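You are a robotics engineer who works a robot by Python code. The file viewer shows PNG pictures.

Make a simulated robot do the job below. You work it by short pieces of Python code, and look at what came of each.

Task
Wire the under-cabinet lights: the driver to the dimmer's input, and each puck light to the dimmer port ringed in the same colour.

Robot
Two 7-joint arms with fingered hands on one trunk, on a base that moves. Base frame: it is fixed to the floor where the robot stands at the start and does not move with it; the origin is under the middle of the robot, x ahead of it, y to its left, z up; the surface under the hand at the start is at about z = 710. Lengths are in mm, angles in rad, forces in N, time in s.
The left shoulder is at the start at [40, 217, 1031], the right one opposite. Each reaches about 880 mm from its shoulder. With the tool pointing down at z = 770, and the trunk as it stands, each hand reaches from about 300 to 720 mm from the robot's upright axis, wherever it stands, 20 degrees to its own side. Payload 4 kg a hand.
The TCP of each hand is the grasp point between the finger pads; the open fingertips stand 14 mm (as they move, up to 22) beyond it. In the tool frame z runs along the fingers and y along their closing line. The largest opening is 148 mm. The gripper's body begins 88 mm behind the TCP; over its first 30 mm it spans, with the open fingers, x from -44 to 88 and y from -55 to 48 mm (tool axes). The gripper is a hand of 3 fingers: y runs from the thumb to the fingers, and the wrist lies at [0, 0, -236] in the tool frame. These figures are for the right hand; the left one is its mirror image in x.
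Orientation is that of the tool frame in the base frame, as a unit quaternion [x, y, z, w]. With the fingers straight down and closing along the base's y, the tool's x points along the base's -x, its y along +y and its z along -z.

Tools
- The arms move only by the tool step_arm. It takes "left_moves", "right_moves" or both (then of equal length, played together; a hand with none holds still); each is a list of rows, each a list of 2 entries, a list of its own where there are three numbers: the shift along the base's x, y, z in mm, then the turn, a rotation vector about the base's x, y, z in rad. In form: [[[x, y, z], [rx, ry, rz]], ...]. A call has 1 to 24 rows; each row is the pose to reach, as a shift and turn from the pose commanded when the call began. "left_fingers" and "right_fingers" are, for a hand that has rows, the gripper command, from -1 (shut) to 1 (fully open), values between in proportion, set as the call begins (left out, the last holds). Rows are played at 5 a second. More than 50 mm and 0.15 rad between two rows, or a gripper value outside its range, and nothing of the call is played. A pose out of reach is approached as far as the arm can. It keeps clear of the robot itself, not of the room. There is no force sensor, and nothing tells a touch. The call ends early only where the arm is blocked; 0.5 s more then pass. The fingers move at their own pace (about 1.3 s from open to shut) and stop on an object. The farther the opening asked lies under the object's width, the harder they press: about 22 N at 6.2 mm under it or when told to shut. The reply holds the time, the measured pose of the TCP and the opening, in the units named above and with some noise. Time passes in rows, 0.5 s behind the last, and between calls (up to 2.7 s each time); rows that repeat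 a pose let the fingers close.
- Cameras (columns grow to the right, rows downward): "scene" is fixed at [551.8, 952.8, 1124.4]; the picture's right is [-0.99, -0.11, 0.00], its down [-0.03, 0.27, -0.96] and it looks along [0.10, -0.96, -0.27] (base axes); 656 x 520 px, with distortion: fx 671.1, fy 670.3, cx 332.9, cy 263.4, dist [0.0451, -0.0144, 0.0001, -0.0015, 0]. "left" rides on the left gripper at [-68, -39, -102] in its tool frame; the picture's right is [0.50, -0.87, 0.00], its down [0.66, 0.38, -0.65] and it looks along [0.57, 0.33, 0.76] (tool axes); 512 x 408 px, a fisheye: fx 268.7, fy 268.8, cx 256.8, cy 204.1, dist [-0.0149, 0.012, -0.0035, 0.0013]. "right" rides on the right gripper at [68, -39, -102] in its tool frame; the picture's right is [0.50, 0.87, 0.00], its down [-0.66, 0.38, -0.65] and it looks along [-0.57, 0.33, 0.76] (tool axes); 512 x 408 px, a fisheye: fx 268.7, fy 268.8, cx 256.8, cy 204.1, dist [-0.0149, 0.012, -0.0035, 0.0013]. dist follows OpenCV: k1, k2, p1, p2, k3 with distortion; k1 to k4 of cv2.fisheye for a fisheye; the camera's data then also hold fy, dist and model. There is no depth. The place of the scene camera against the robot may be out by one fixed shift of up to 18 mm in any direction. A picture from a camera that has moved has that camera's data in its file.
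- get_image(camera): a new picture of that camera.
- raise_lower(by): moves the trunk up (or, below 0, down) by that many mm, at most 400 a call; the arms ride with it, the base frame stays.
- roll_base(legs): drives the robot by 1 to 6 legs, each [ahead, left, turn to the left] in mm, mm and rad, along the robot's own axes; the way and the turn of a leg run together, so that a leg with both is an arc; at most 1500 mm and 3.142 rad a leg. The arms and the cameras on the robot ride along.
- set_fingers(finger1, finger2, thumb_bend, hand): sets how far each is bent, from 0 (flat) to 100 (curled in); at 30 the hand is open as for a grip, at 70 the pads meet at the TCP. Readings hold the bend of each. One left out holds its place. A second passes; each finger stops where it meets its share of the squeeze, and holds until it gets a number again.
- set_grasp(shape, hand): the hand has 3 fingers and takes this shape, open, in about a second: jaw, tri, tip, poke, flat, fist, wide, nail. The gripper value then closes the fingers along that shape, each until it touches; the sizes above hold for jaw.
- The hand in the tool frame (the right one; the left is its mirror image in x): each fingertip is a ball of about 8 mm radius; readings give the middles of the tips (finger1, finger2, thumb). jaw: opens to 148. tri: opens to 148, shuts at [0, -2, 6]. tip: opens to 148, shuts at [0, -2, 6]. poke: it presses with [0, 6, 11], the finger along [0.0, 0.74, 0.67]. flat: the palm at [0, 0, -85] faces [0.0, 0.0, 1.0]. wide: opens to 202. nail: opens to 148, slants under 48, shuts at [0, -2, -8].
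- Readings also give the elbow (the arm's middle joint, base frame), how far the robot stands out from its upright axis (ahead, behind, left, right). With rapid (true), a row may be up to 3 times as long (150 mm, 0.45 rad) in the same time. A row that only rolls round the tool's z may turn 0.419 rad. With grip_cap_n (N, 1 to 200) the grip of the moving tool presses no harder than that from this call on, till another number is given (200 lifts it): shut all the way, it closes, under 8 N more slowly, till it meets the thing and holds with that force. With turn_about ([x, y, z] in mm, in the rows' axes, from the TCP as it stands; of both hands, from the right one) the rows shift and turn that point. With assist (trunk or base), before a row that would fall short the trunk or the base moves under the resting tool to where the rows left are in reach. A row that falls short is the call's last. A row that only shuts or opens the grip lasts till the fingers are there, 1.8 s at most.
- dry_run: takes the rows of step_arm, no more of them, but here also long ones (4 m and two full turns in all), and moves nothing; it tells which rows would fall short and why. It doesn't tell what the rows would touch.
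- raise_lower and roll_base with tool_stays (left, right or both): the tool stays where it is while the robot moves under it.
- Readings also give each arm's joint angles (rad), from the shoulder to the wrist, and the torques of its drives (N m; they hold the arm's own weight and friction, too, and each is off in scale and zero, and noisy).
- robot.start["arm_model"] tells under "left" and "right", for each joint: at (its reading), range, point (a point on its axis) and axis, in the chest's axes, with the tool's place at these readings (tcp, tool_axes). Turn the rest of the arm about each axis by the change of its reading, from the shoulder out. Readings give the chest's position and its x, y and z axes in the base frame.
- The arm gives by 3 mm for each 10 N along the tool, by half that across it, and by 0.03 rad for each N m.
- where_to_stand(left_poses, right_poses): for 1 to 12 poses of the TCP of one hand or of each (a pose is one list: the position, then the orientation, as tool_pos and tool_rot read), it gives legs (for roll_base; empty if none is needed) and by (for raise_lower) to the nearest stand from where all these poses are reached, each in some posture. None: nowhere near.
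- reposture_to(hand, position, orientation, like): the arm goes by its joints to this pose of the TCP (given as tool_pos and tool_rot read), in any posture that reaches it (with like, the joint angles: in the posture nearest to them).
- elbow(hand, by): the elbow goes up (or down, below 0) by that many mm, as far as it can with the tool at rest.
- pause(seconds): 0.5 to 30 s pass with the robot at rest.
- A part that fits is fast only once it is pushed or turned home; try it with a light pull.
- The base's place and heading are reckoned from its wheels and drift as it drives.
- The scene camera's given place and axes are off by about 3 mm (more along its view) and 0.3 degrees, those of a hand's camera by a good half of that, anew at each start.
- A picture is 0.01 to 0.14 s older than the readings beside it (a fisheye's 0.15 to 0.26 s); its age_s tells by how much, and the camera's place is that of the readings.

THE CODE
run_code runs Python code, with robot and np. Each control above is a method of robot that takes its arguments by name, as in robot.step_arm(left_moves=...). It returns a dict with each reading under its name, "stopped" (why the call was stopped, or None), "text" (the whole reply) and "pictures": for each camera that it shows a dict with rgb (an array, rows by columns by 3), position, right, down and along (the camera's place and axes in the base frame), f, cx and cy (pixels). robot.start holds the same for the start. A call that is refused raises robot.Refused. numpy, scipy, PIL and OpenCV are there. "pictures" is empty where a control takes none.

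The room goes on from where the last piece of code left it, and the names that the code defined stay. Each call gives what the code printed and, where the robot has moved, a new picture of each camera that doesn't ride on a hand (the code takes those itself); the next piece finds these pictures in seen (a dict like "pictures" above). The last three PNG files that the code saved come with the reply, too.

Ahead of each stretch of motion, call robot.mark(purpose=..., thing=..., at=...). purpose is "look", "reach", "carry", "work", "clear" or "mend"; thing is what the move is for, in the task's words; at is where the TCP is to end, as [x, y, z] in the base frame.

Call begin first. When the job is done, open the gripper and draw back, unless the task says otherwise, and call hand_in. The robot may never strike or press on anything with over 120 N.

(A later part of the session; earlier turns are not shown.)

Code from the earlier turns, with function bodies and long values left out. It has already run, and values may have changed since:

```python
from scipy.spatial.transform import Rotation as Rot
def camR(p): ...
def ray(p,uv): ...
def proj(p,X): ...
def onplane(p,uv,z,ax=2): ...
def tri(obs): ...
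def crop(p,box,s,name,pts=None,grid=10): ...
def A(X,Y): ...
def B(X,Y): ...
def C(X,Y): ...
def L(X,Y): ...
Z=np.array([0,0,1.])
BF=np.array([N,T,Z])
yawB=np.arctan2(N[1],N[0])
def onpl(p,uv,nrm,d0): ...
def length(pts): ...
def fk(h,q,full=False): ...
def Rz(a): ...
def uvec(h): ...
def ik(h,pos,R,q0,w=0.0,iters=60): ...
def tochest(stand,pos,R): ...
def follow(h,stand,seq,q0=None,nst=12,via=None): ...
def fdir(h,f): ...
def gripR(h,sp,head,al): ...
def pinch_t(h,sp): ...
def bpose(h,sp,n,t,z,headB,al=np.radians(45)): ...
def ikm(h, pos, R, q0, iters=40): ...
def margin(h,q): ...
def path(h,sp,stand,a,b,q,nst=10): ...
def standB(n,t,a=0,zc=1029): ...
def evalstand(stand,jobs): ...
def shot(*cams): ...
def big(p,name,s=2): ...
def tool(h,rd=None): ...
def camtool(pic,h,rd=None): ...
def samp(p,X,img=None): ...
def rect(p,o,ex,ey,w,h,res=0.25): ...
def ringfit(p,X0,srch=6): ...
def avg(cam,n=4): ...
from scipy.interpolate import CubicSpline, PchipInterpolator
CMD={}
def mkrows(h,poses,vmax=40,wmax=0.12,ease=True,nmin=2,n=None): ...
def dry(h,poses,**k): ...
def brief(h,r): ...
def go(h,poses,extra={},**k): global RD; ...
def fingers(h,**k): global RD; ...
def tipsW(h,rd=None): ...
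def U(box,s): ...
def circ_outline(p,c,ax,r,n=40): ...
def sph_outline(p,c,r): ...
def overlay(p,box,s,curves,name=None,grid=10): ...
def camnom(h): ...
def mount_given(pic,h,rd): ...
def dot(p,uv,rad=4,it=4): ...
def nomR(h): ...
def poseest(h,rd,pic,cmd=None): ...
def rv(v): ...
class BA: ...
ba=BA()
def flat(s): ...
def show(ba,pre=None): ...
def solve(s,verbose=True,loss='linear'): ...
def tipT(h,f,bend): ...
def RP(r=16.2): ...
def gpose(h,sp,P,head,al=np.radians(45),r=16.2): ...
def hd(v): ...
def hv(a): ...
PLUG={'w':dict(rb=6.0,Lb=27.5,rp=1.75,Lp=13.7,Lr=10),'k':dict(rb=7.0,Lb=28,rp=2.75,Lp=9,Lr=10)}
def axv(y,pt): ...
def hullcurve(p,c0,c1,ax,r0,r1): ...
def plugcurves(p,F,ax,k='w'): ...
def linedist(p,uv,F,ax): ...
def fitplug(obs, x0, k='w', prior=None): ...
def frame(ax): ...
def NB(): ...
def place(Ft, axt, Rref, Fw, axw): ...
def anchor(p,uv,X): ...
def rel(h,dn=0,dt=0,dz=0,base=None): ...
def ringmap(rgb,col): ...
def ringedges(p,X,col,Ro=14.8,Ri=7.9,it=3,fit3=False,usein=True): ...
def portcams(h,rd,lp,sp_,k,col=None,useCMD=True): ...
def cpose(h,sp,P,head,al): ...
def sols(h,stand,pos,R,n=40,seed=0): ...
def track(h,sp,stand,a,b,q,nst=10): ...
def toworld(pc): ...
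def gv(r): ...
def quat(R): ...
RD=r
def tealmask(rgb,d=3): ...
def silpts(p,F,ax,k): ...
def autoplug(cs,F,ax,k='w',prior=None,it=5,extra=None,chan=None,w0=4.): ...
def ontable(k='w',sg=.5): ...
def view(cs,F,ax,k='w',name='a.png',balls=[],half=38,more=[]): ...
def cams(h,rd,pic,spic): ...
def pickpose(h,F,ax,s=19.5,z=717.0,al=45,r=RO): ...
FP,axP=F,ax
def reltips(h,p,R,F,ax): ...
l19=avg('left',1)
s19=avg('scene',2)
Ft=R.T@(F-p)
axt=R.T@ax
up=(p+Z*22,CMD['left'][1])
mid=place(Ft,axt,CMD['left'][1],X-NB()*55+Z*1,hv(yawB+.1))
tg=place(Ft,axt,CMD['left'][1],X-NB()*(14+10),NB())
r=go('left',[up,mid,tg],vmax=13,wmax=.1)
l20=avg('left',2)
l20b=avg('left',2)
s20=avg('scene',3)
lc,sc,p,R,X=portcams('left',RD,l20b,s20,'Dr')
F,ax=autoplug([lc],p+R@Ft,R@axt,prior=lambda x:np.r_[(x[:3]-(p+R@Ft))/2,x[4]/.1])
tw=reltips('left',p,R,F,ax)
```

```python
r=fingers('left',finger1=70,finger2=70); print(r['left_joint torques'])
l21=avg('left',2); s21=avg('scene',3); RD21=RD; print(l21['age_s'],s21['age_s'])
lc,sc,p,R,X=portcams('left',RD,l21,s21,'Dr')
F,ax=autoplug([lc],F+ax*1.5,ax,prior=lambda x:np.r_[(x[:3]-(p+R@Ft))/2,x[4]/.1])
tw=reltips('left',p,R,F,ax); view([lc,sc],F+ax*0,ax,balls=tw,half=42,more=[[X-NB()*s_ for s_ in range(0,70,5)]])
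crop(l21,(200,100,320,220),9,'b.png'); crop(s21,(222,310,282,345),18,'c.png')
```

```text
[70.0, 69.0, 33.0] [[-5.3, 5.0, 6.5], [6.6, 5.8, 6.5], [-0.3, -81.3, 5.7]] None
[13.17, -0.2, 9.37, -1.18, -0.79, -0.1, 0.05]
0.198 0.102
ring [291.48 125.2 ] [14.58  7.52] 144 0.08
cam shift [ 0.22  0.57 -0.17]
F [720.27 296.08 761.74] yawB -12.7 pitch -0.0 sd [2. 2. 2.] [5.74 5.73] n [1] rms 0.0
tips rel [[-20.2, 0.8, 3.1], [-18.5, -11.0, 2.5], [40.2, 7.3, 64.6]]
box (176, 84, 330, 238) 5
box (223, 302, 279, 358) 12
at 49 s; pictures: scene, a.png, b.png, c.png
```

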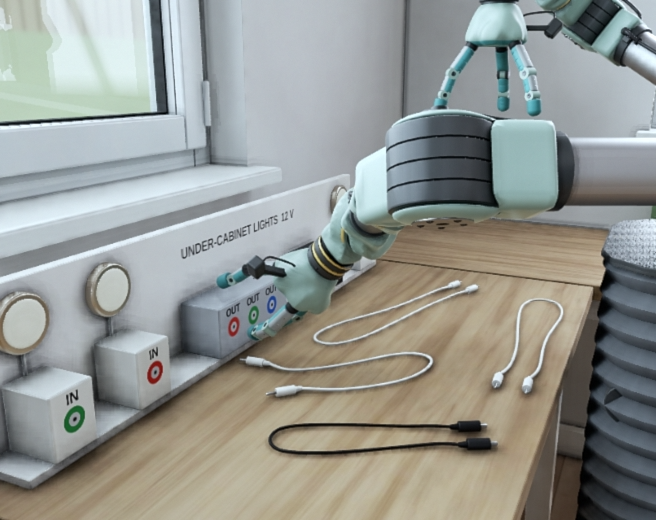

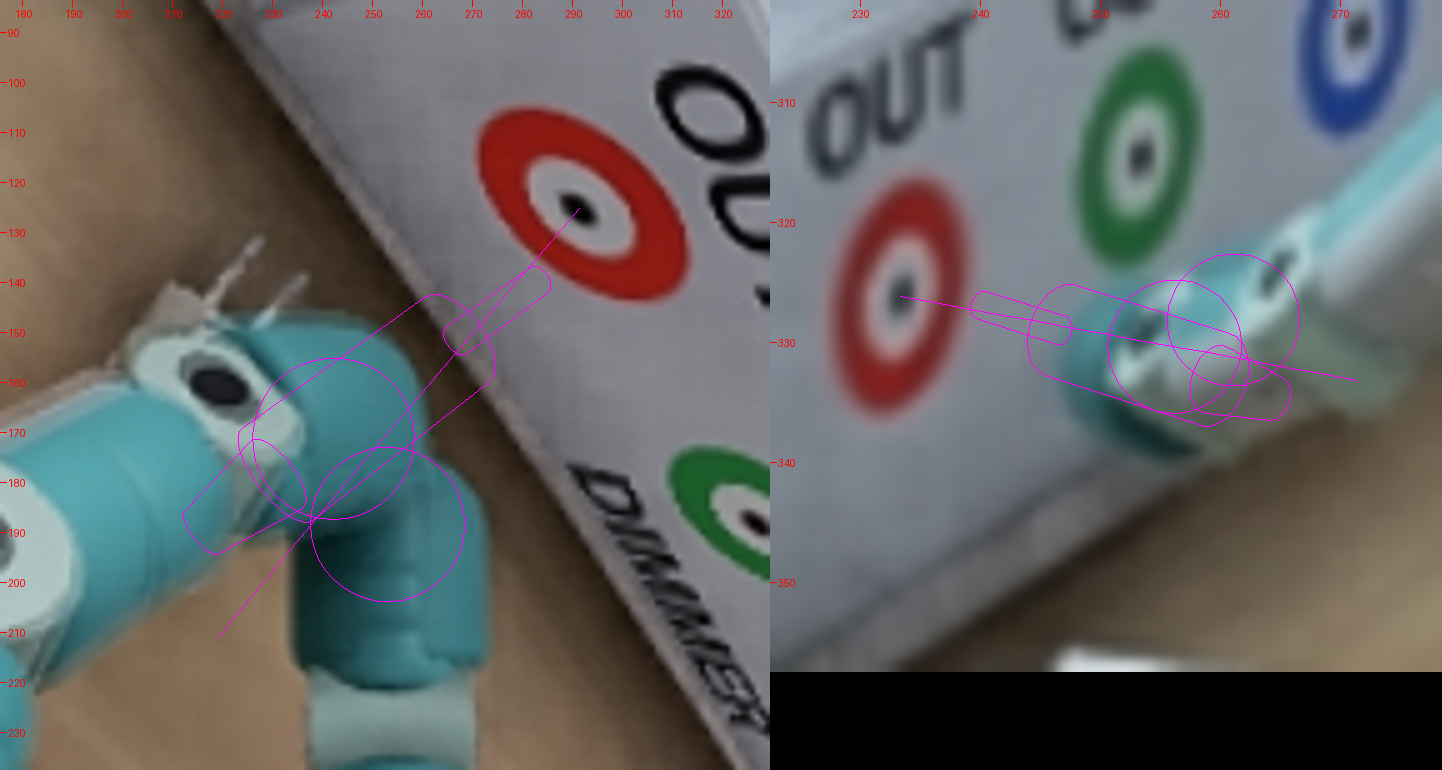

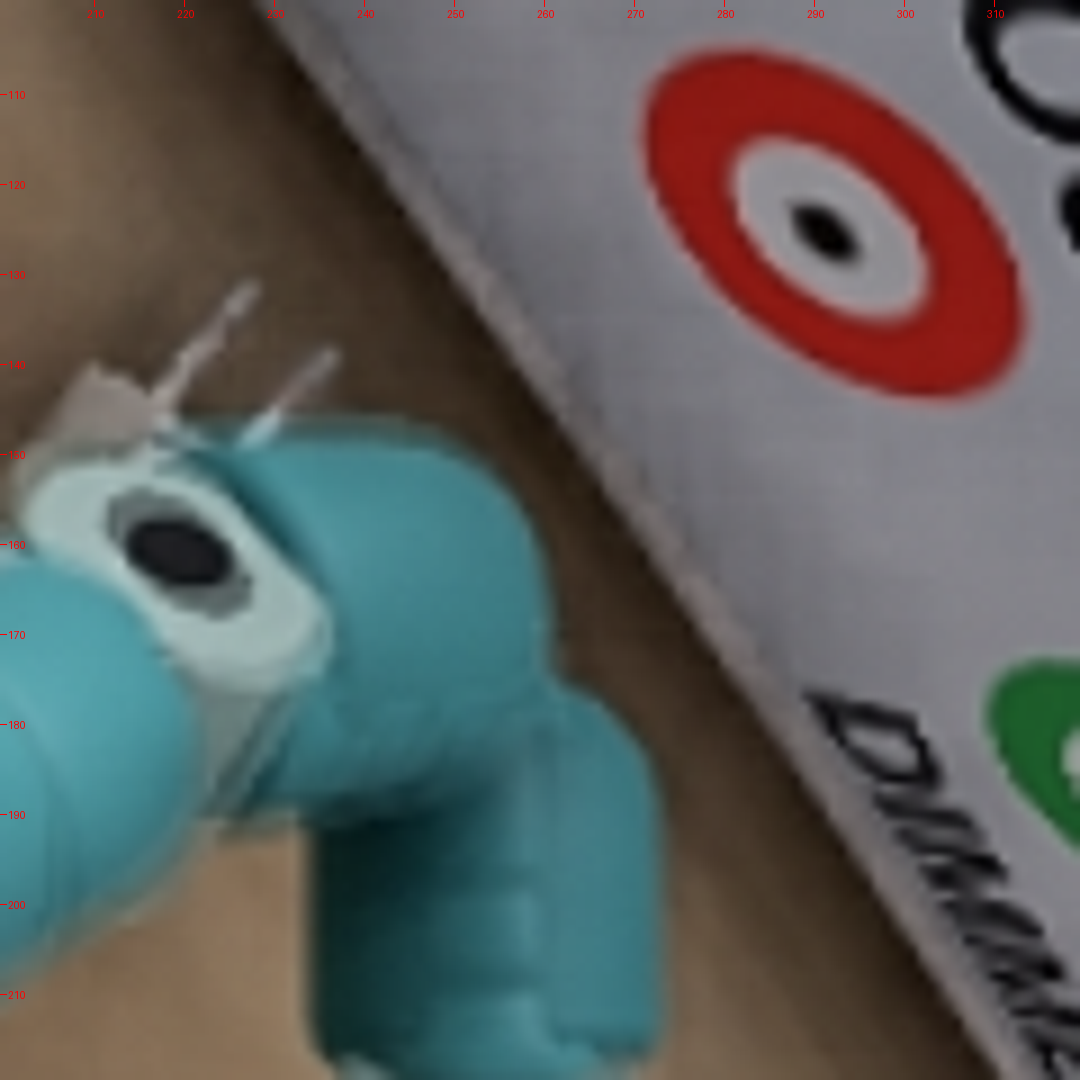

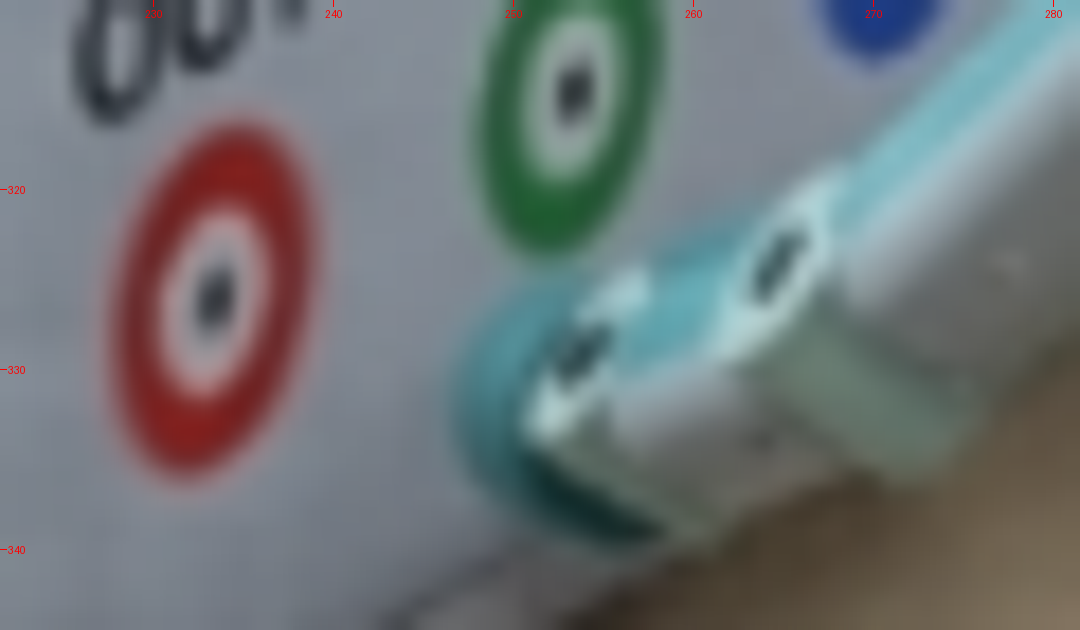

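```python
def snap(c):
    p=robot.get_image(camera=c)['pictures'][c]; p['cam']=c; return p
L_=[snap('left') for _ in range(4)]; print([x['age_s'] for x in L_],[np.abs(x['rgb'].astype(int)-L_[0]['rgb']).mean().round(2) for x in L_])
l22=L_[-1]; s22=avg('scene',2)
big(l22,'a.png'); crop(s22,(220,330,340,410),9,'b.png')
```

```text
[0.199, 0.199, 0.199, 0.199] [np.float64(0.0), np.float64(3.35), np.float64(2.51), np.float64(7.32)]
at 49 s; pictures: a.png, b.png
```

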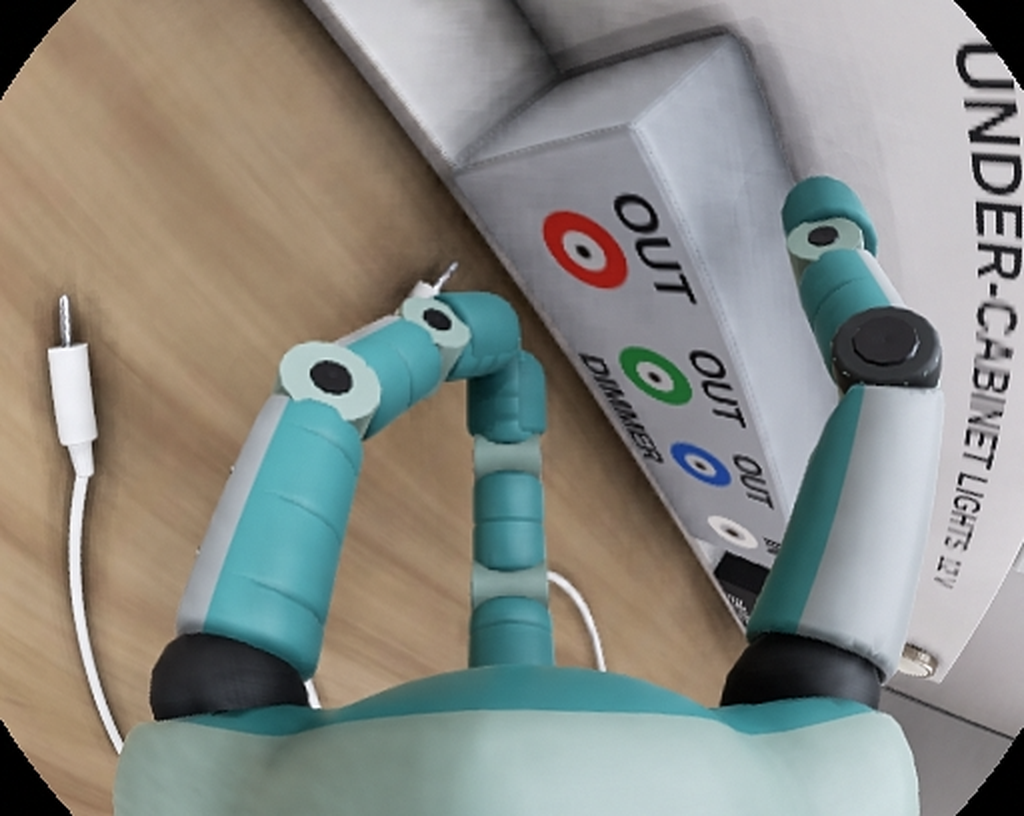

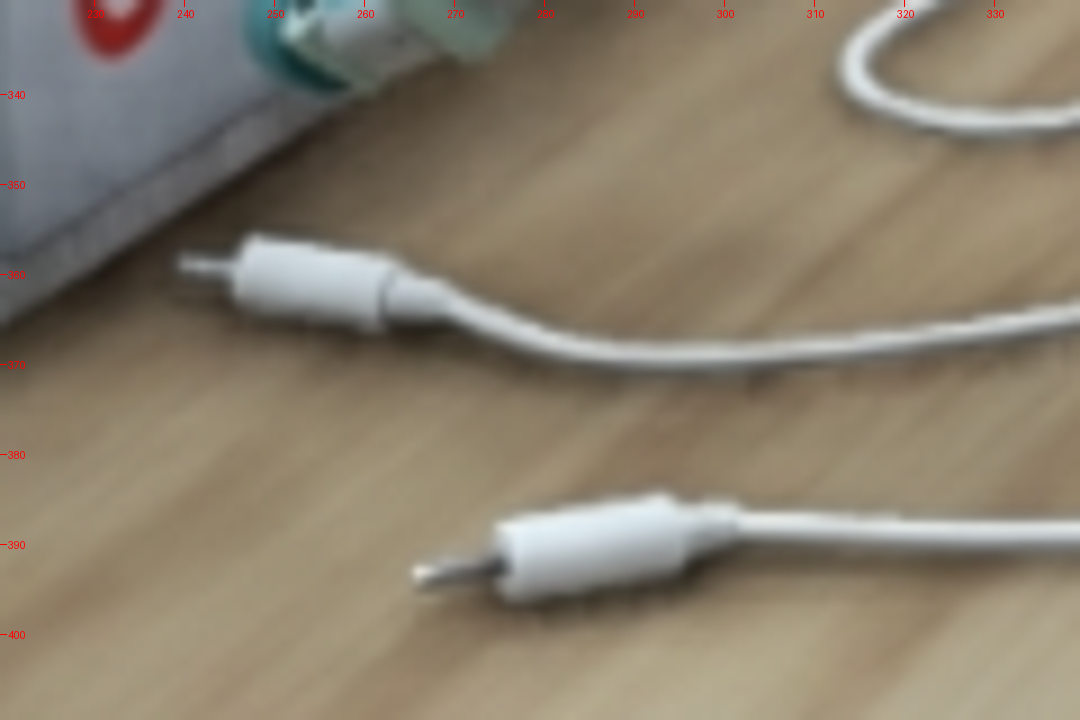

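```python
def rest(h,n=2):
    for _ in range(n): snap(h)
    return snap(h),avg('scene',3)
def guess(c,uvF,uvR,z=716.05):
    f=onplane(c,uvF,z); r_=onplane(c,uvR,z); return f,(f-r_)/np.linalg.norm(f-r_)
sc=ba.cam('scene',s22); b=U((220,330),9)
F,ax=guess(sc,b(243,270),b(388,294)); F,ax=autoplug([sc],F,ax,prior=ontable()); FP,axP=F,ax
g=pickpose('left',F,ax)
tg=(g[0]+Z*52-NB()*28,g[1])
robot.mark(purpose='mend',thing='plug of the cable for the red puck light',at=g[0].round().tolist())
r=go('left',[tg],vmax=12)
l23,s23=rest('left'); lc,sc,p,R=cams('left',RD,l23,s23)
F,ax=autoplug([lc,sc],FP,axP,prior=ontable()); view([lc,sc],F,ax)
print(BF@(p-CMD['left'][0]))
```

```text
F [719.03 299.54 715.99] yawB -0.6 pitch -0.1 sd [0.51 1.47 0.5 ] [3.39 0.57] n [30] rms 0.6
left stopped None pos [733.1  60.2 779.7] err(n,t,z) [-1.97 -0.21 -0.08] roterr [ 0.88  2.92 -0.57] q [1.665, 0.681, -1.984, 1.812, 1.018, -1.164, -1.306] bend [68.0, 71.0, 33.0]
F [717.12 303.26 717.18] yawB 5.6 pitch -0.1 sd [0.21 0.41 0.43] [1.5  0.58] n [13, 30] rms 0.82
box (178, 83, 280, 185) 7
box (228, 335, 278, 385) 14
[-0.89  0.26  0.32]
at 50 s; pictures: scene, a.png
```

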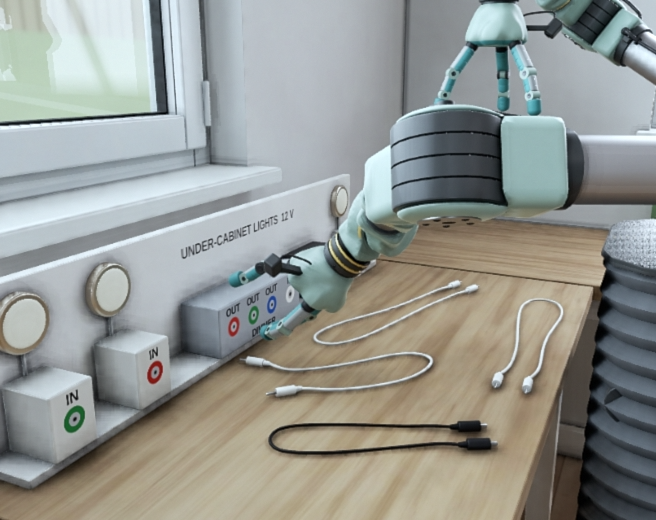

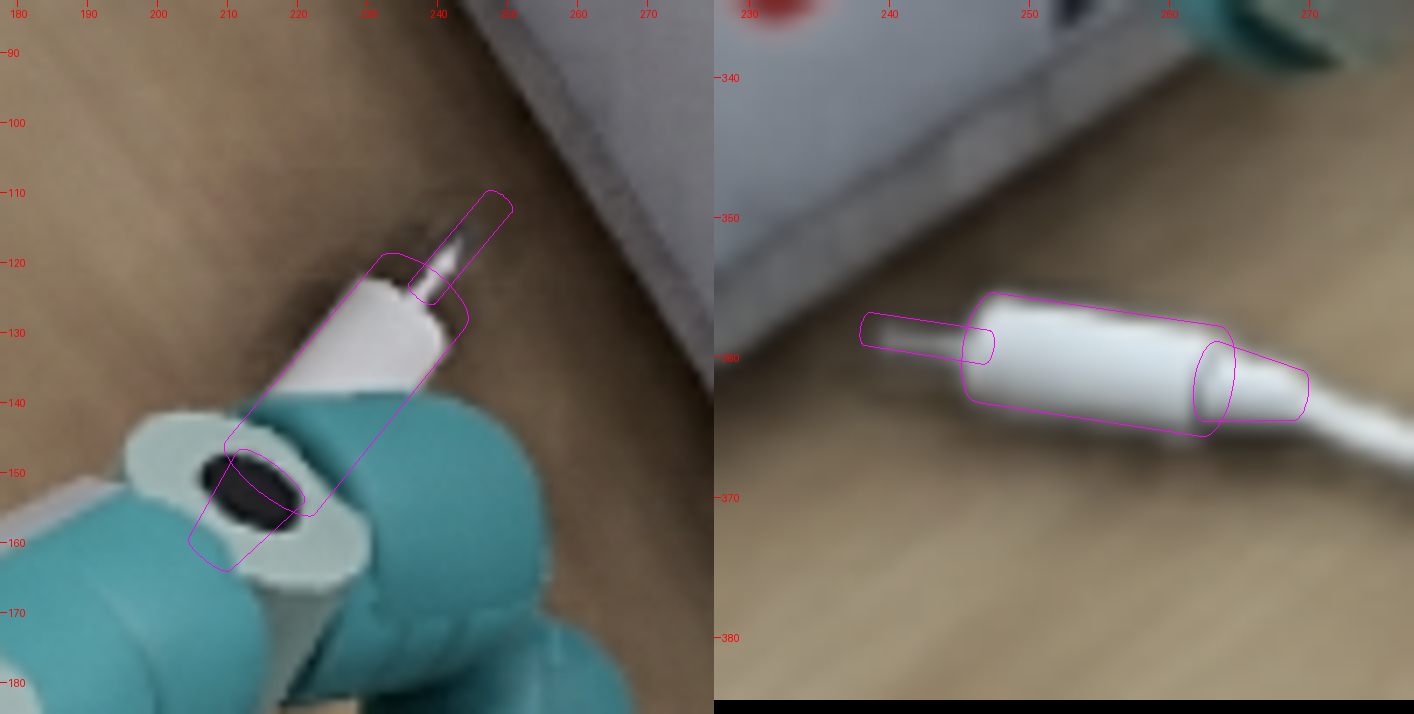

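```python
l23b,s23=rest('left'); print(np.abs(l23b['rgb'].astype(int)-l23['rgb']).mean(), l23b['position']-l23['position'])
lc,sc,p,R=cams('left',RD,l23b,s23)
F,ax=autoplug([lc],FP-axP*4,axP,prior=ontable(),w0=5); view([lc,sc],F,ax)
print(ringedges(lc,ba.point('Dr'),'r'),proj(lc,ba.point('Dr')))
```

```text
9.469166475183824 [0. 0. 0.]
F [714.04 302.49 716.06] yawB 5.6 pitch 0.0 sd [0.29 0.4  0.5 ] [1.88 0.57] n [12] rms 0.24
box (175, 86, 277, 188) 7
box (230, 336, 280, 386) 14
(array([306.95, 110.04]), array([14.97,  7.73]), 144, np.float64(0.0621900583298058)) [309.   107.17]
at 50 s; pictures: a.png
```

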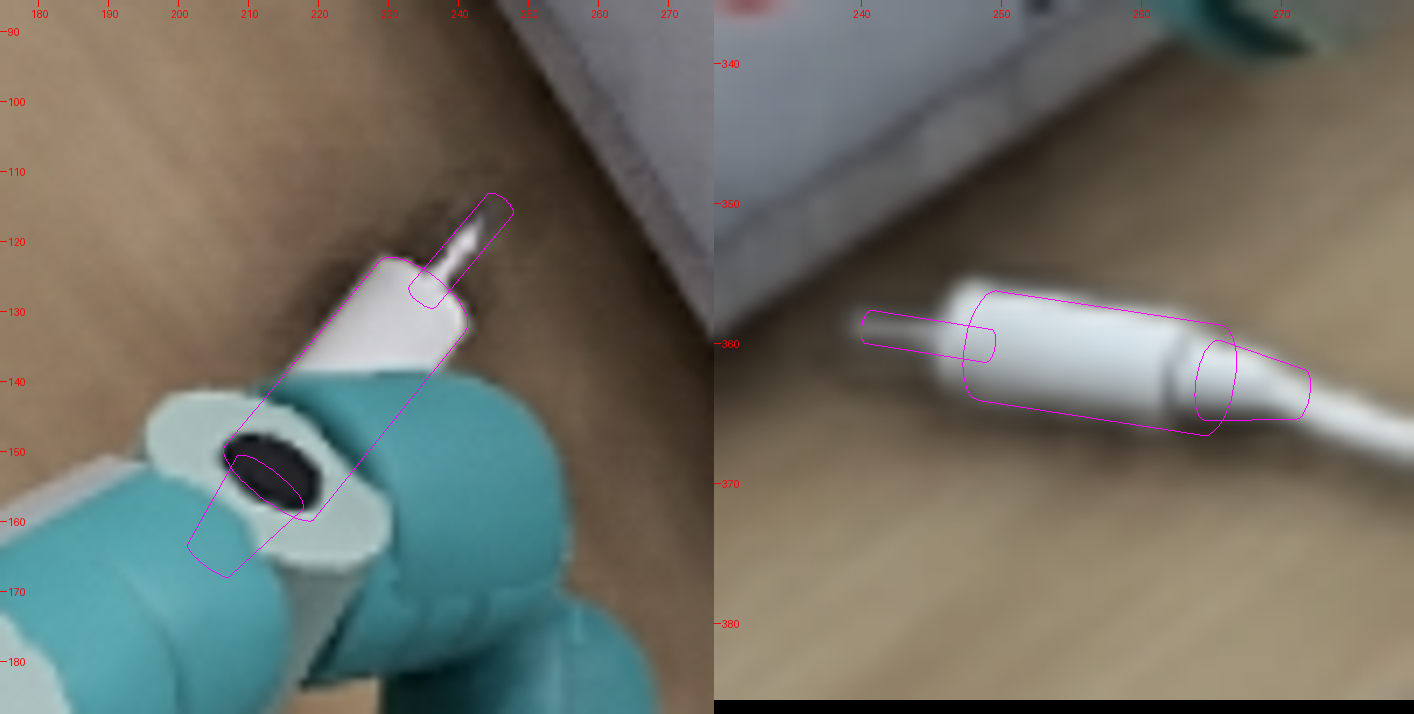

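```python
def mkrows(h,poses,vmax=40,wmax=0.12,ease=True,nmin=2,n=None,tail=(.55,.16,.02)):
    p0,R0=CMD[h]
    Ps=[p0]+[np.array(x[0],float) for x in poses]; Rs=[R0]+[x[1] for x in poses]
    vm=np.ones(len(poses))*vmax
    seg=[max(np.linalg.norm(Ps[i+1]-Ps[i])/vm[i],Rot.from_matrix(Rs[i+1]@Rs[i].T).magnitude()/wmax,1e-3) for i in range(len(poses))]
    s=np.r_[0,np.cumsum(seg)]
    Q=[Rot.from_matrix(R).as_quat() for R in Rs]
    for i in range(1,len(Q)):
        if Q[i]@Q[i-1]<0: Q[i]=-Q[i]
    fp=PchipInterpolator(s,np.array(Ps)); fq=PchipInterpolator(s,np.array(Q))
    tail=list(tail) if ease else []
    n0=max(1,int(np.ceil(s[-1]-sum(tail)+(.3 if ease else 0)))) if n is None else n
    while True:
        w=np.r_[np.ones(n0),tail]
        if ease and n0>=2: w[0]=.7
        u=np.cumsum(w)/w.sum()*s[-1]; u[-1]=s[-1]
        pp=fp(u); rr=Rot.from_quat(fq(u))
        dp=np.linalg.norm(np.diff(np.vstack([p0,pp]),axis=0),axis=1).max()
        ra=Rot.concatenate([Rot.from_matrix(R0),rr]); dr=(ra[1:]*ra[:-1].inv()).magnitude().max()
        if dp<49 and dr<0.147: break
        n0+=1
    return [[(pp[i]-p0).round(2).tolist(),(rr[i]*Rot.from_matrix(R0).inv()).as_rotvec().round(5).tolist()] for i in range(len(u))]
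FP=BF.T@np.array([717,302.7,716.05]); axP=hv(yawB+np.radians(5.5))
RO=19
g=pickpose('left',FP,axP,s=20,z=717.0,r=RO)
robot.mark(purpose='reach',thing='plug of the cable for the red puck light',at=g[0].round().tolist())
r=go('left',[(g[0]+Z*34-NB()*22,g[1]),(g[0]+Z*11-NB()*2,g[1]),g],vmax=[5,10,8],extra=dict(left_fingers=gv(RO)))
l24,s24=rest('left',0); RD24=RD
print(r['left_fingertips'],r['left_joint torques'],r['left_gripper_width'])
lc,sc,p,R=cams('left',RD,l24,s24); F,ax=autoplug([lc],FP,axP,prior=ontable(sg=.1))
tw=reltips('left',p,R,F,ax); view([lc,sc],F,ax,balls=tw)
```

```text
left stopped None pos [759.7  51.3 729. ] err(n,t,z) [ 0.35 -1.18  1.04] roterr [-2.16  0.39 -1.81] q [1.559, 0.583, -1.99, 1.637, 0.958, -1.162, -1.211] bend [65.0, 65.0, 64.0]
[[-15.8, 8.2, 4.9], [15.7, 8.6, 5.9], [0.0, -18.2, 5.5]] [12.08, 0.55, 7.95, -0.08, -0.11, -0.08, -0.03] 21.6
F [717.18 302.58 716.05] yawB 6.0 pitch -0.0 sd [0.12 0.23 0.1 ] [1.17 0.57] n [21] rms 0.57
tips rel [[-19.7, 15.6, 3.0], [-19.6, -15.9, 2.0], [-0.7, -0.4, 21.2]]
box (180, 98, 320, 238) 5
box (228, 335, 278, 385) 14
at 53 s; pictures: scene, a.png
```

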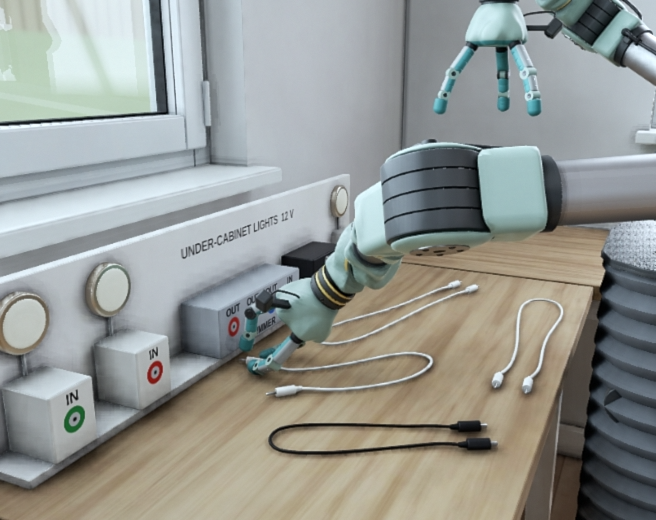

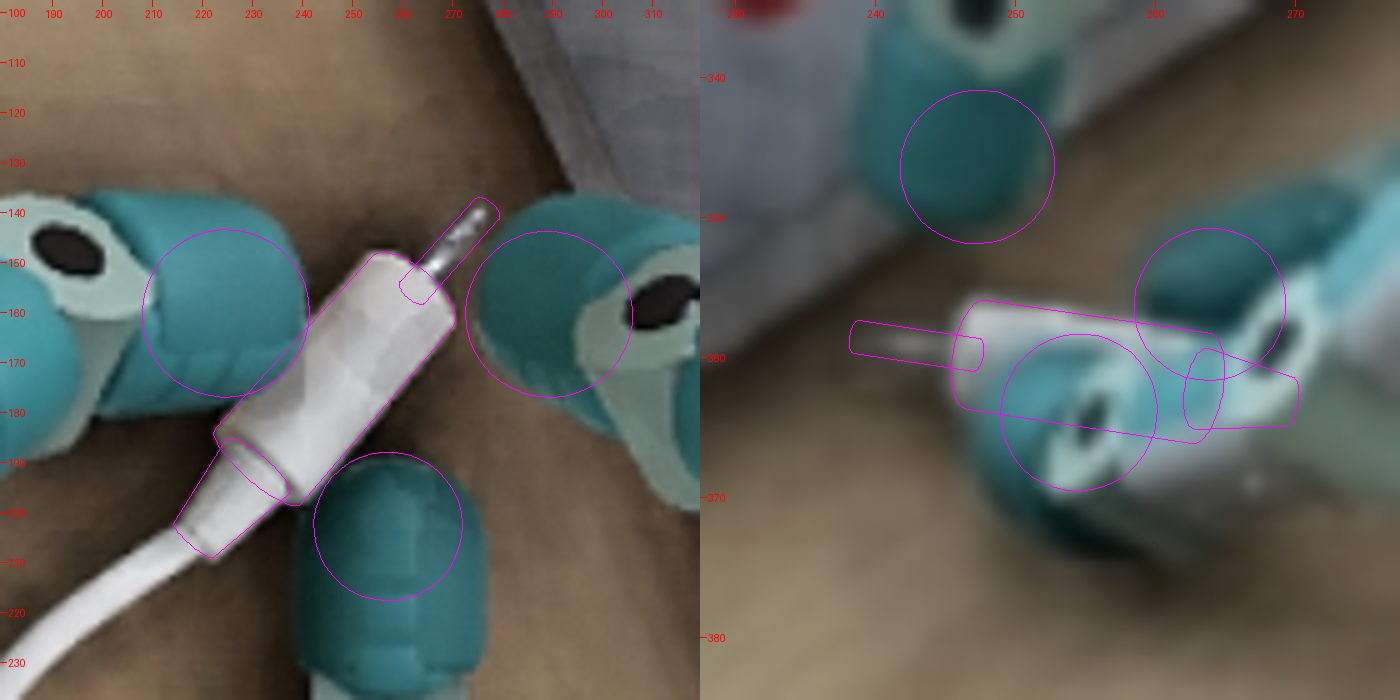

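```python
r=go('left',[rel('left',0,0,-.8)],nmin=1,ease=False,n=2,extra=dict(left_fingers=gv(12.7),grip_cap_n=6))
l25,s25=rest('left',1); RD25=RD
print(r['t'],r['left_fingertips'],r['left_joint torques'],r['left_gripper_width'])
lc,sc,p,R=cams('left',RD,l25,s25); F,ax=autoplug([lc],F+ax*1.5,ax,prior=ontable(sg=.1))
tw=reltips('left',p,R,F,ax); view([lc,sc],F,ax,balls=tw)
```

```text
left stopped None pos [758.8  51.9 726.4] err(n,t,z) [-0.7  -0.91 -0.76] roterr [-0.59  2.86  0.28] q [1.555, 0.581, -1.99, 1.635, 0.955, -1.161, -1.21] bend [68.0, 68.0, 68.0]
54.4 [[-12.0, 3.8, 4.9], [10.8, 3.8, 5.3], [0.0, -8.3, 3.3]] [12.96, -0.19, 9.39, -1.06, -0.92, -0.33, -0.03] 11.7
Traceback (most recent call last):
  File "code58", line 5, in <module>
    lc,sc,p,R=cams('left',RD,l25,s25); F,ax=autoplug([lc],F+ax*1.5,ax,prior=ontable(sg=.1))
                                            ~~~~~~~~^^^^^^^^^^^^^^^^^^^^^^^^^^^^^^^^^^^^^^^
  File "code47", line 35, in autoplug
    sd=np.sqrt(np.diag(np.linalg.inv(o.jac.T@o.jac)))
                       ~~~~~~~~~~~~~^^^^^^^^^^^^^^^
numpy.linalg.LinAlgError: Singular matrix
at 54 s; pictures: scene
```

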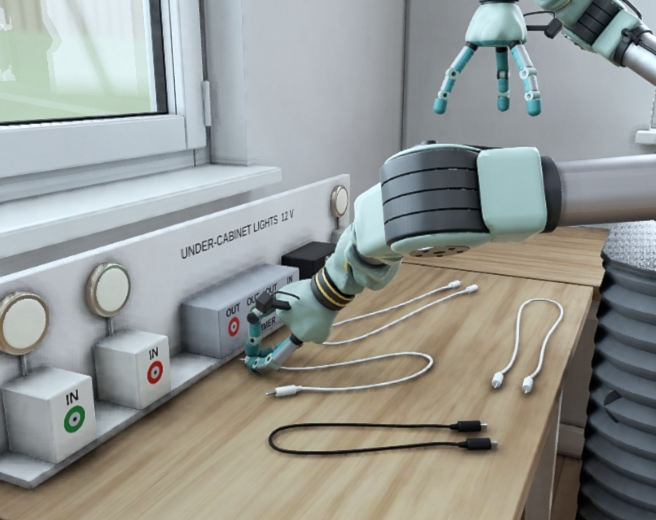

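```python
l25,s25=rest('left',1)
lc,sc,p,R=cams('left',RD,l25,s25)
tw=reltips('left',p,R,F,ax); view([lc,sc],F+ax*2,ax,balls=tw)
crop(l25,(190,110,320,230),8,'b.png')
```

```text
tips rel [[-17.2, 12.1, 4.6], [-17.1, -10.7, 4.3], [-9.9, -0.0, 14.2]]
box (185, 96, 325, 236) 5
box (227, 335, 277, 385) 14
at 54 s; pictures: a.png, b.png
```

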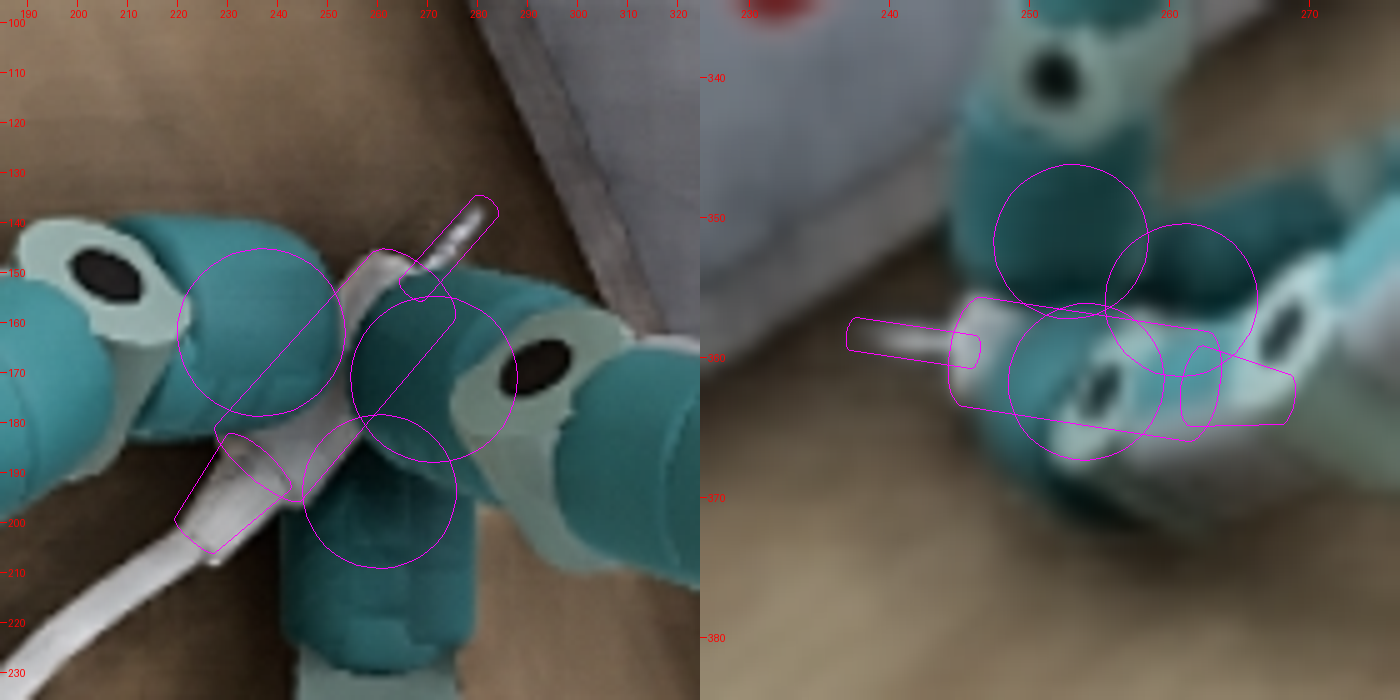

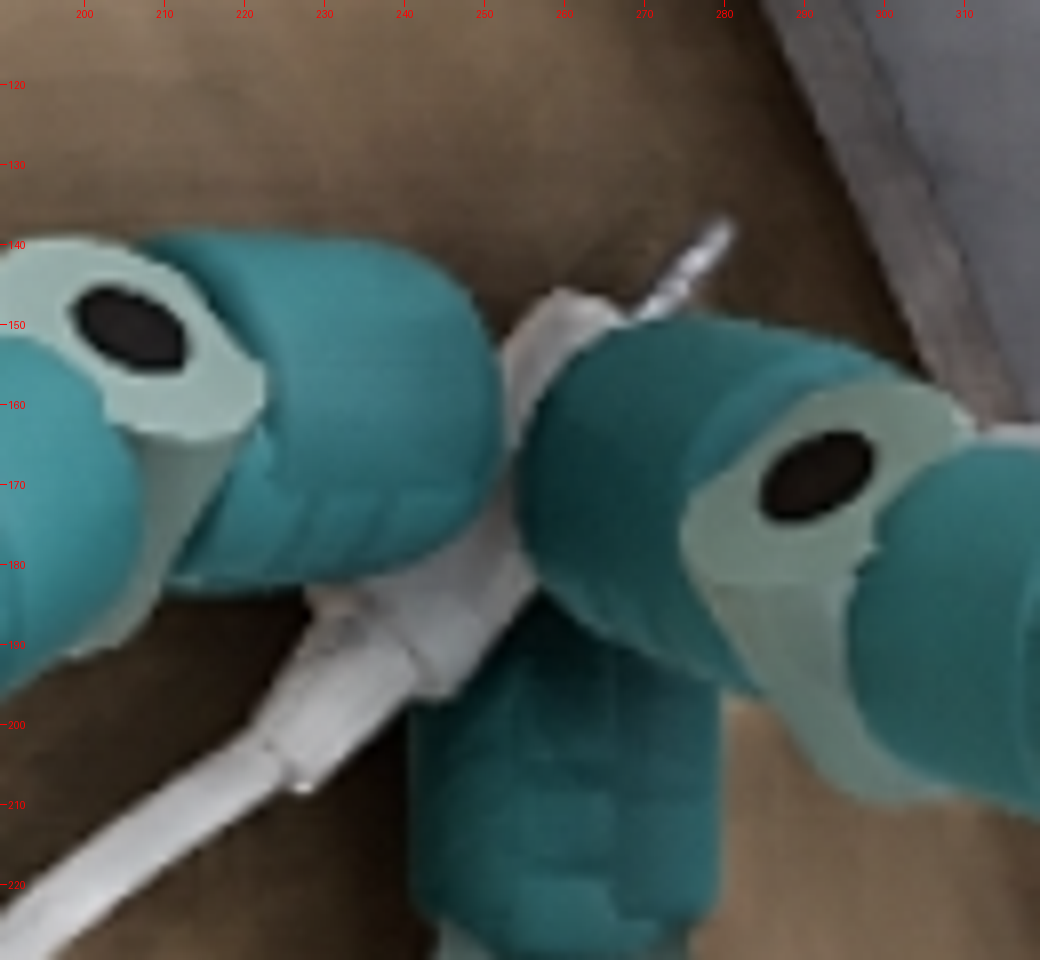

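```python
r=fingers('left',finger1=68,finger2=68,thumb_bend=65); print(r['left_joint torques'])
l26,s26=rest('left',1); RD26=RD
lc,sc,p,R=cams('left',RD,l26,s26)
_solve_inv=np.linalg.pinv
F,ax=autoplug([lc],F+ax*2,ax,prior=lambda x:np.r_[ontable(sg=.1)(x),(x[:2]-F[:2]-ax[:2]*2)/2,(x[3]-hd(ax))/.1])
tw=reltips('left',p,R,F,ax); view([lc,sc],F,ax,balls=tw)
```

```text
[67.0, 67.0, 65.0] [[-13.4, 5.7, 8.0], [12.2, 5.5, 6.9], [0.1, -17.3, 6.7]] None
[12.48, 0.3, 7.62, -0.23, -0.22, -0.22, -0.02]
F [719.15 303.51 716.06] yawB 9.7 pitch -0.0 sd [0.33 0.4  0.1 ] [2.68 0.57] n [11] rms 0.37
tips rel [[-17.0, 14.2, 2.7], [-19.5, -11.3, 3.7], [-2.7, -0.4, 19.9]]
box (184, 97, 322, 235) 5
box (227, 335, 277, 385) 14
at 55 s; pictures: scene, a.png
```

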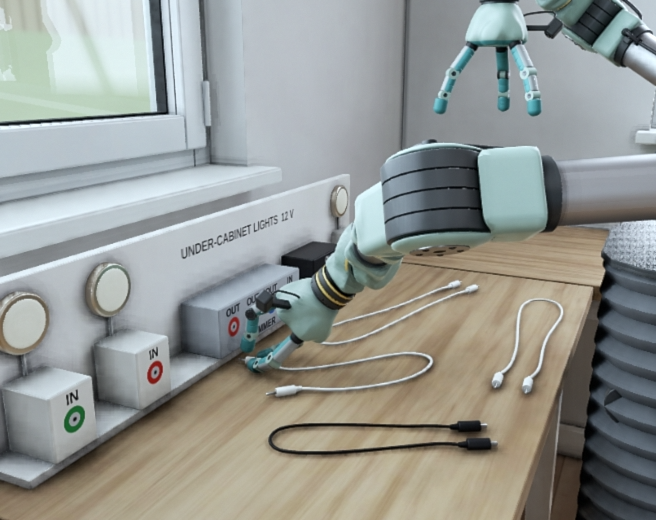

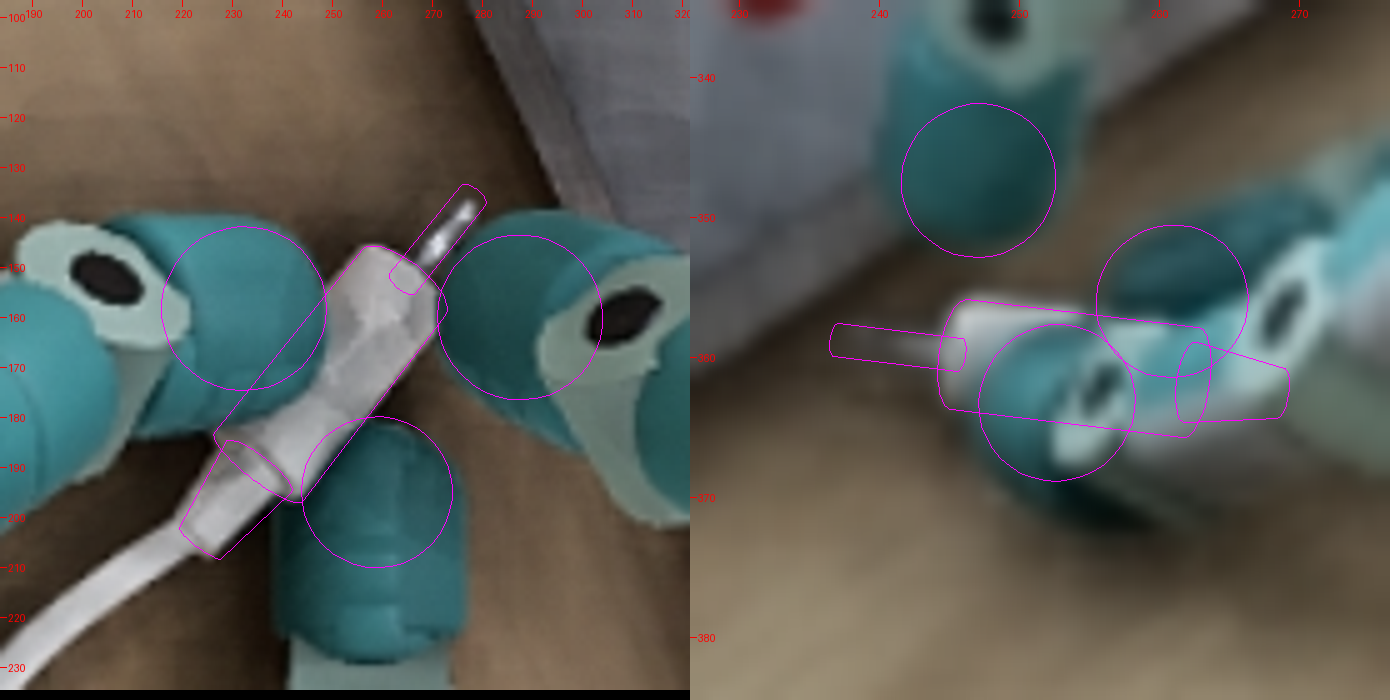

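```python
ax=hv(yawB+np.radians(7.5))
Ft=R.T@(F-p); axt=R.T@ax; print(Ft,axt)
X=ba.point('Dr')
tg=place(Ft,axt,CMD['left'][1],X-NB()*(14+9),NB())
robot.mark(purpose='carry',thing='plug to the dimmer port ringed red',at=tg[0].round().tolist())
r=go('left',[(CMD['left'][0]+Z*18,CMD['left'][1]),tg],vmax=[8,12],wmax=.1)
l27,s27=rest('left',1); RD27=RD
print(r['left_fingertips'],r['left_joint torques'])
def held(h,k,lp,sp_,Ft,axt,kind='w',uv=None):
    lc,sc,p,R,X=portcams(h,RD,lp,sp_,k)
    F0=p+R@Ft; a0=R@axt
    F,ax=autoplug([lc],F0,a0,k=kind,prior=lambda x:np.r_[(x[:3]-F0)/2,(x[3]-hd(a0))/.15,(x[4]-np.arcsin(a0[2]))/.1])
    tw=reltips(h,p,R,F,ax); print('tip-port',BF@(F+ax*PLUG[kind]['Lp']-X))
    view([lc,sc],F,ax,k=kind,balls=[],half=40,more=[[X-NB()*s_ for s_ in range(0,70,5)]])
    return lc,sc,p,R,X,F,ax
lc,sc,p,R,X,F,ax=held('left','Dr',l27,s27,Ft,axt)
crop(l27,(200,105,320,225),9,'b.png'); crop(s27,(222,310,282,345),18,'c.png')
```

```text
[-0.49 -5.11 22.66] [-0.04 -0.71  0.71]
left stopped None pos [759.   45.7 774.1] err(n,t,z) [-0.49 -0.99 -0.27] roterr [-2.83 -0.58  1.5 ] q [1.66, 0.628, -2.004, 1.681, 1.023, -1.054, -1.4] bend [66.0, 67.0, 65.0]
[[-12.6, 8.0, 8.0], [11.1, 8.0, 7.0], [0.1, -17.3, 6.7]] [13.22, -0.5, 9.26, -1.0, -0.77, -0.1, -0.06]
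ring [289.18 127.82] [14.65  7.57] 105 0.09
cam shift [ 0.02  1.66 -1.  ]
F [719.39 297.2  760.5 ] yawB 4.1 pitch 1.5 sd [0.71 1.29 1.68] [4.06 4.87] n [10] rms 0.51
tips rel [[-16.6, 13.2, 2.4], [-19.8, -10.3, 3.2], [-0.5, -1.2, 20.7]]
tip-port [-10.86   2.96  -1.06]
box (176, 95, 322, 241) 5
box (227, 305, 279, 357) 13
at 57 s; pictures: scene, a.png, b.png, c.png
```

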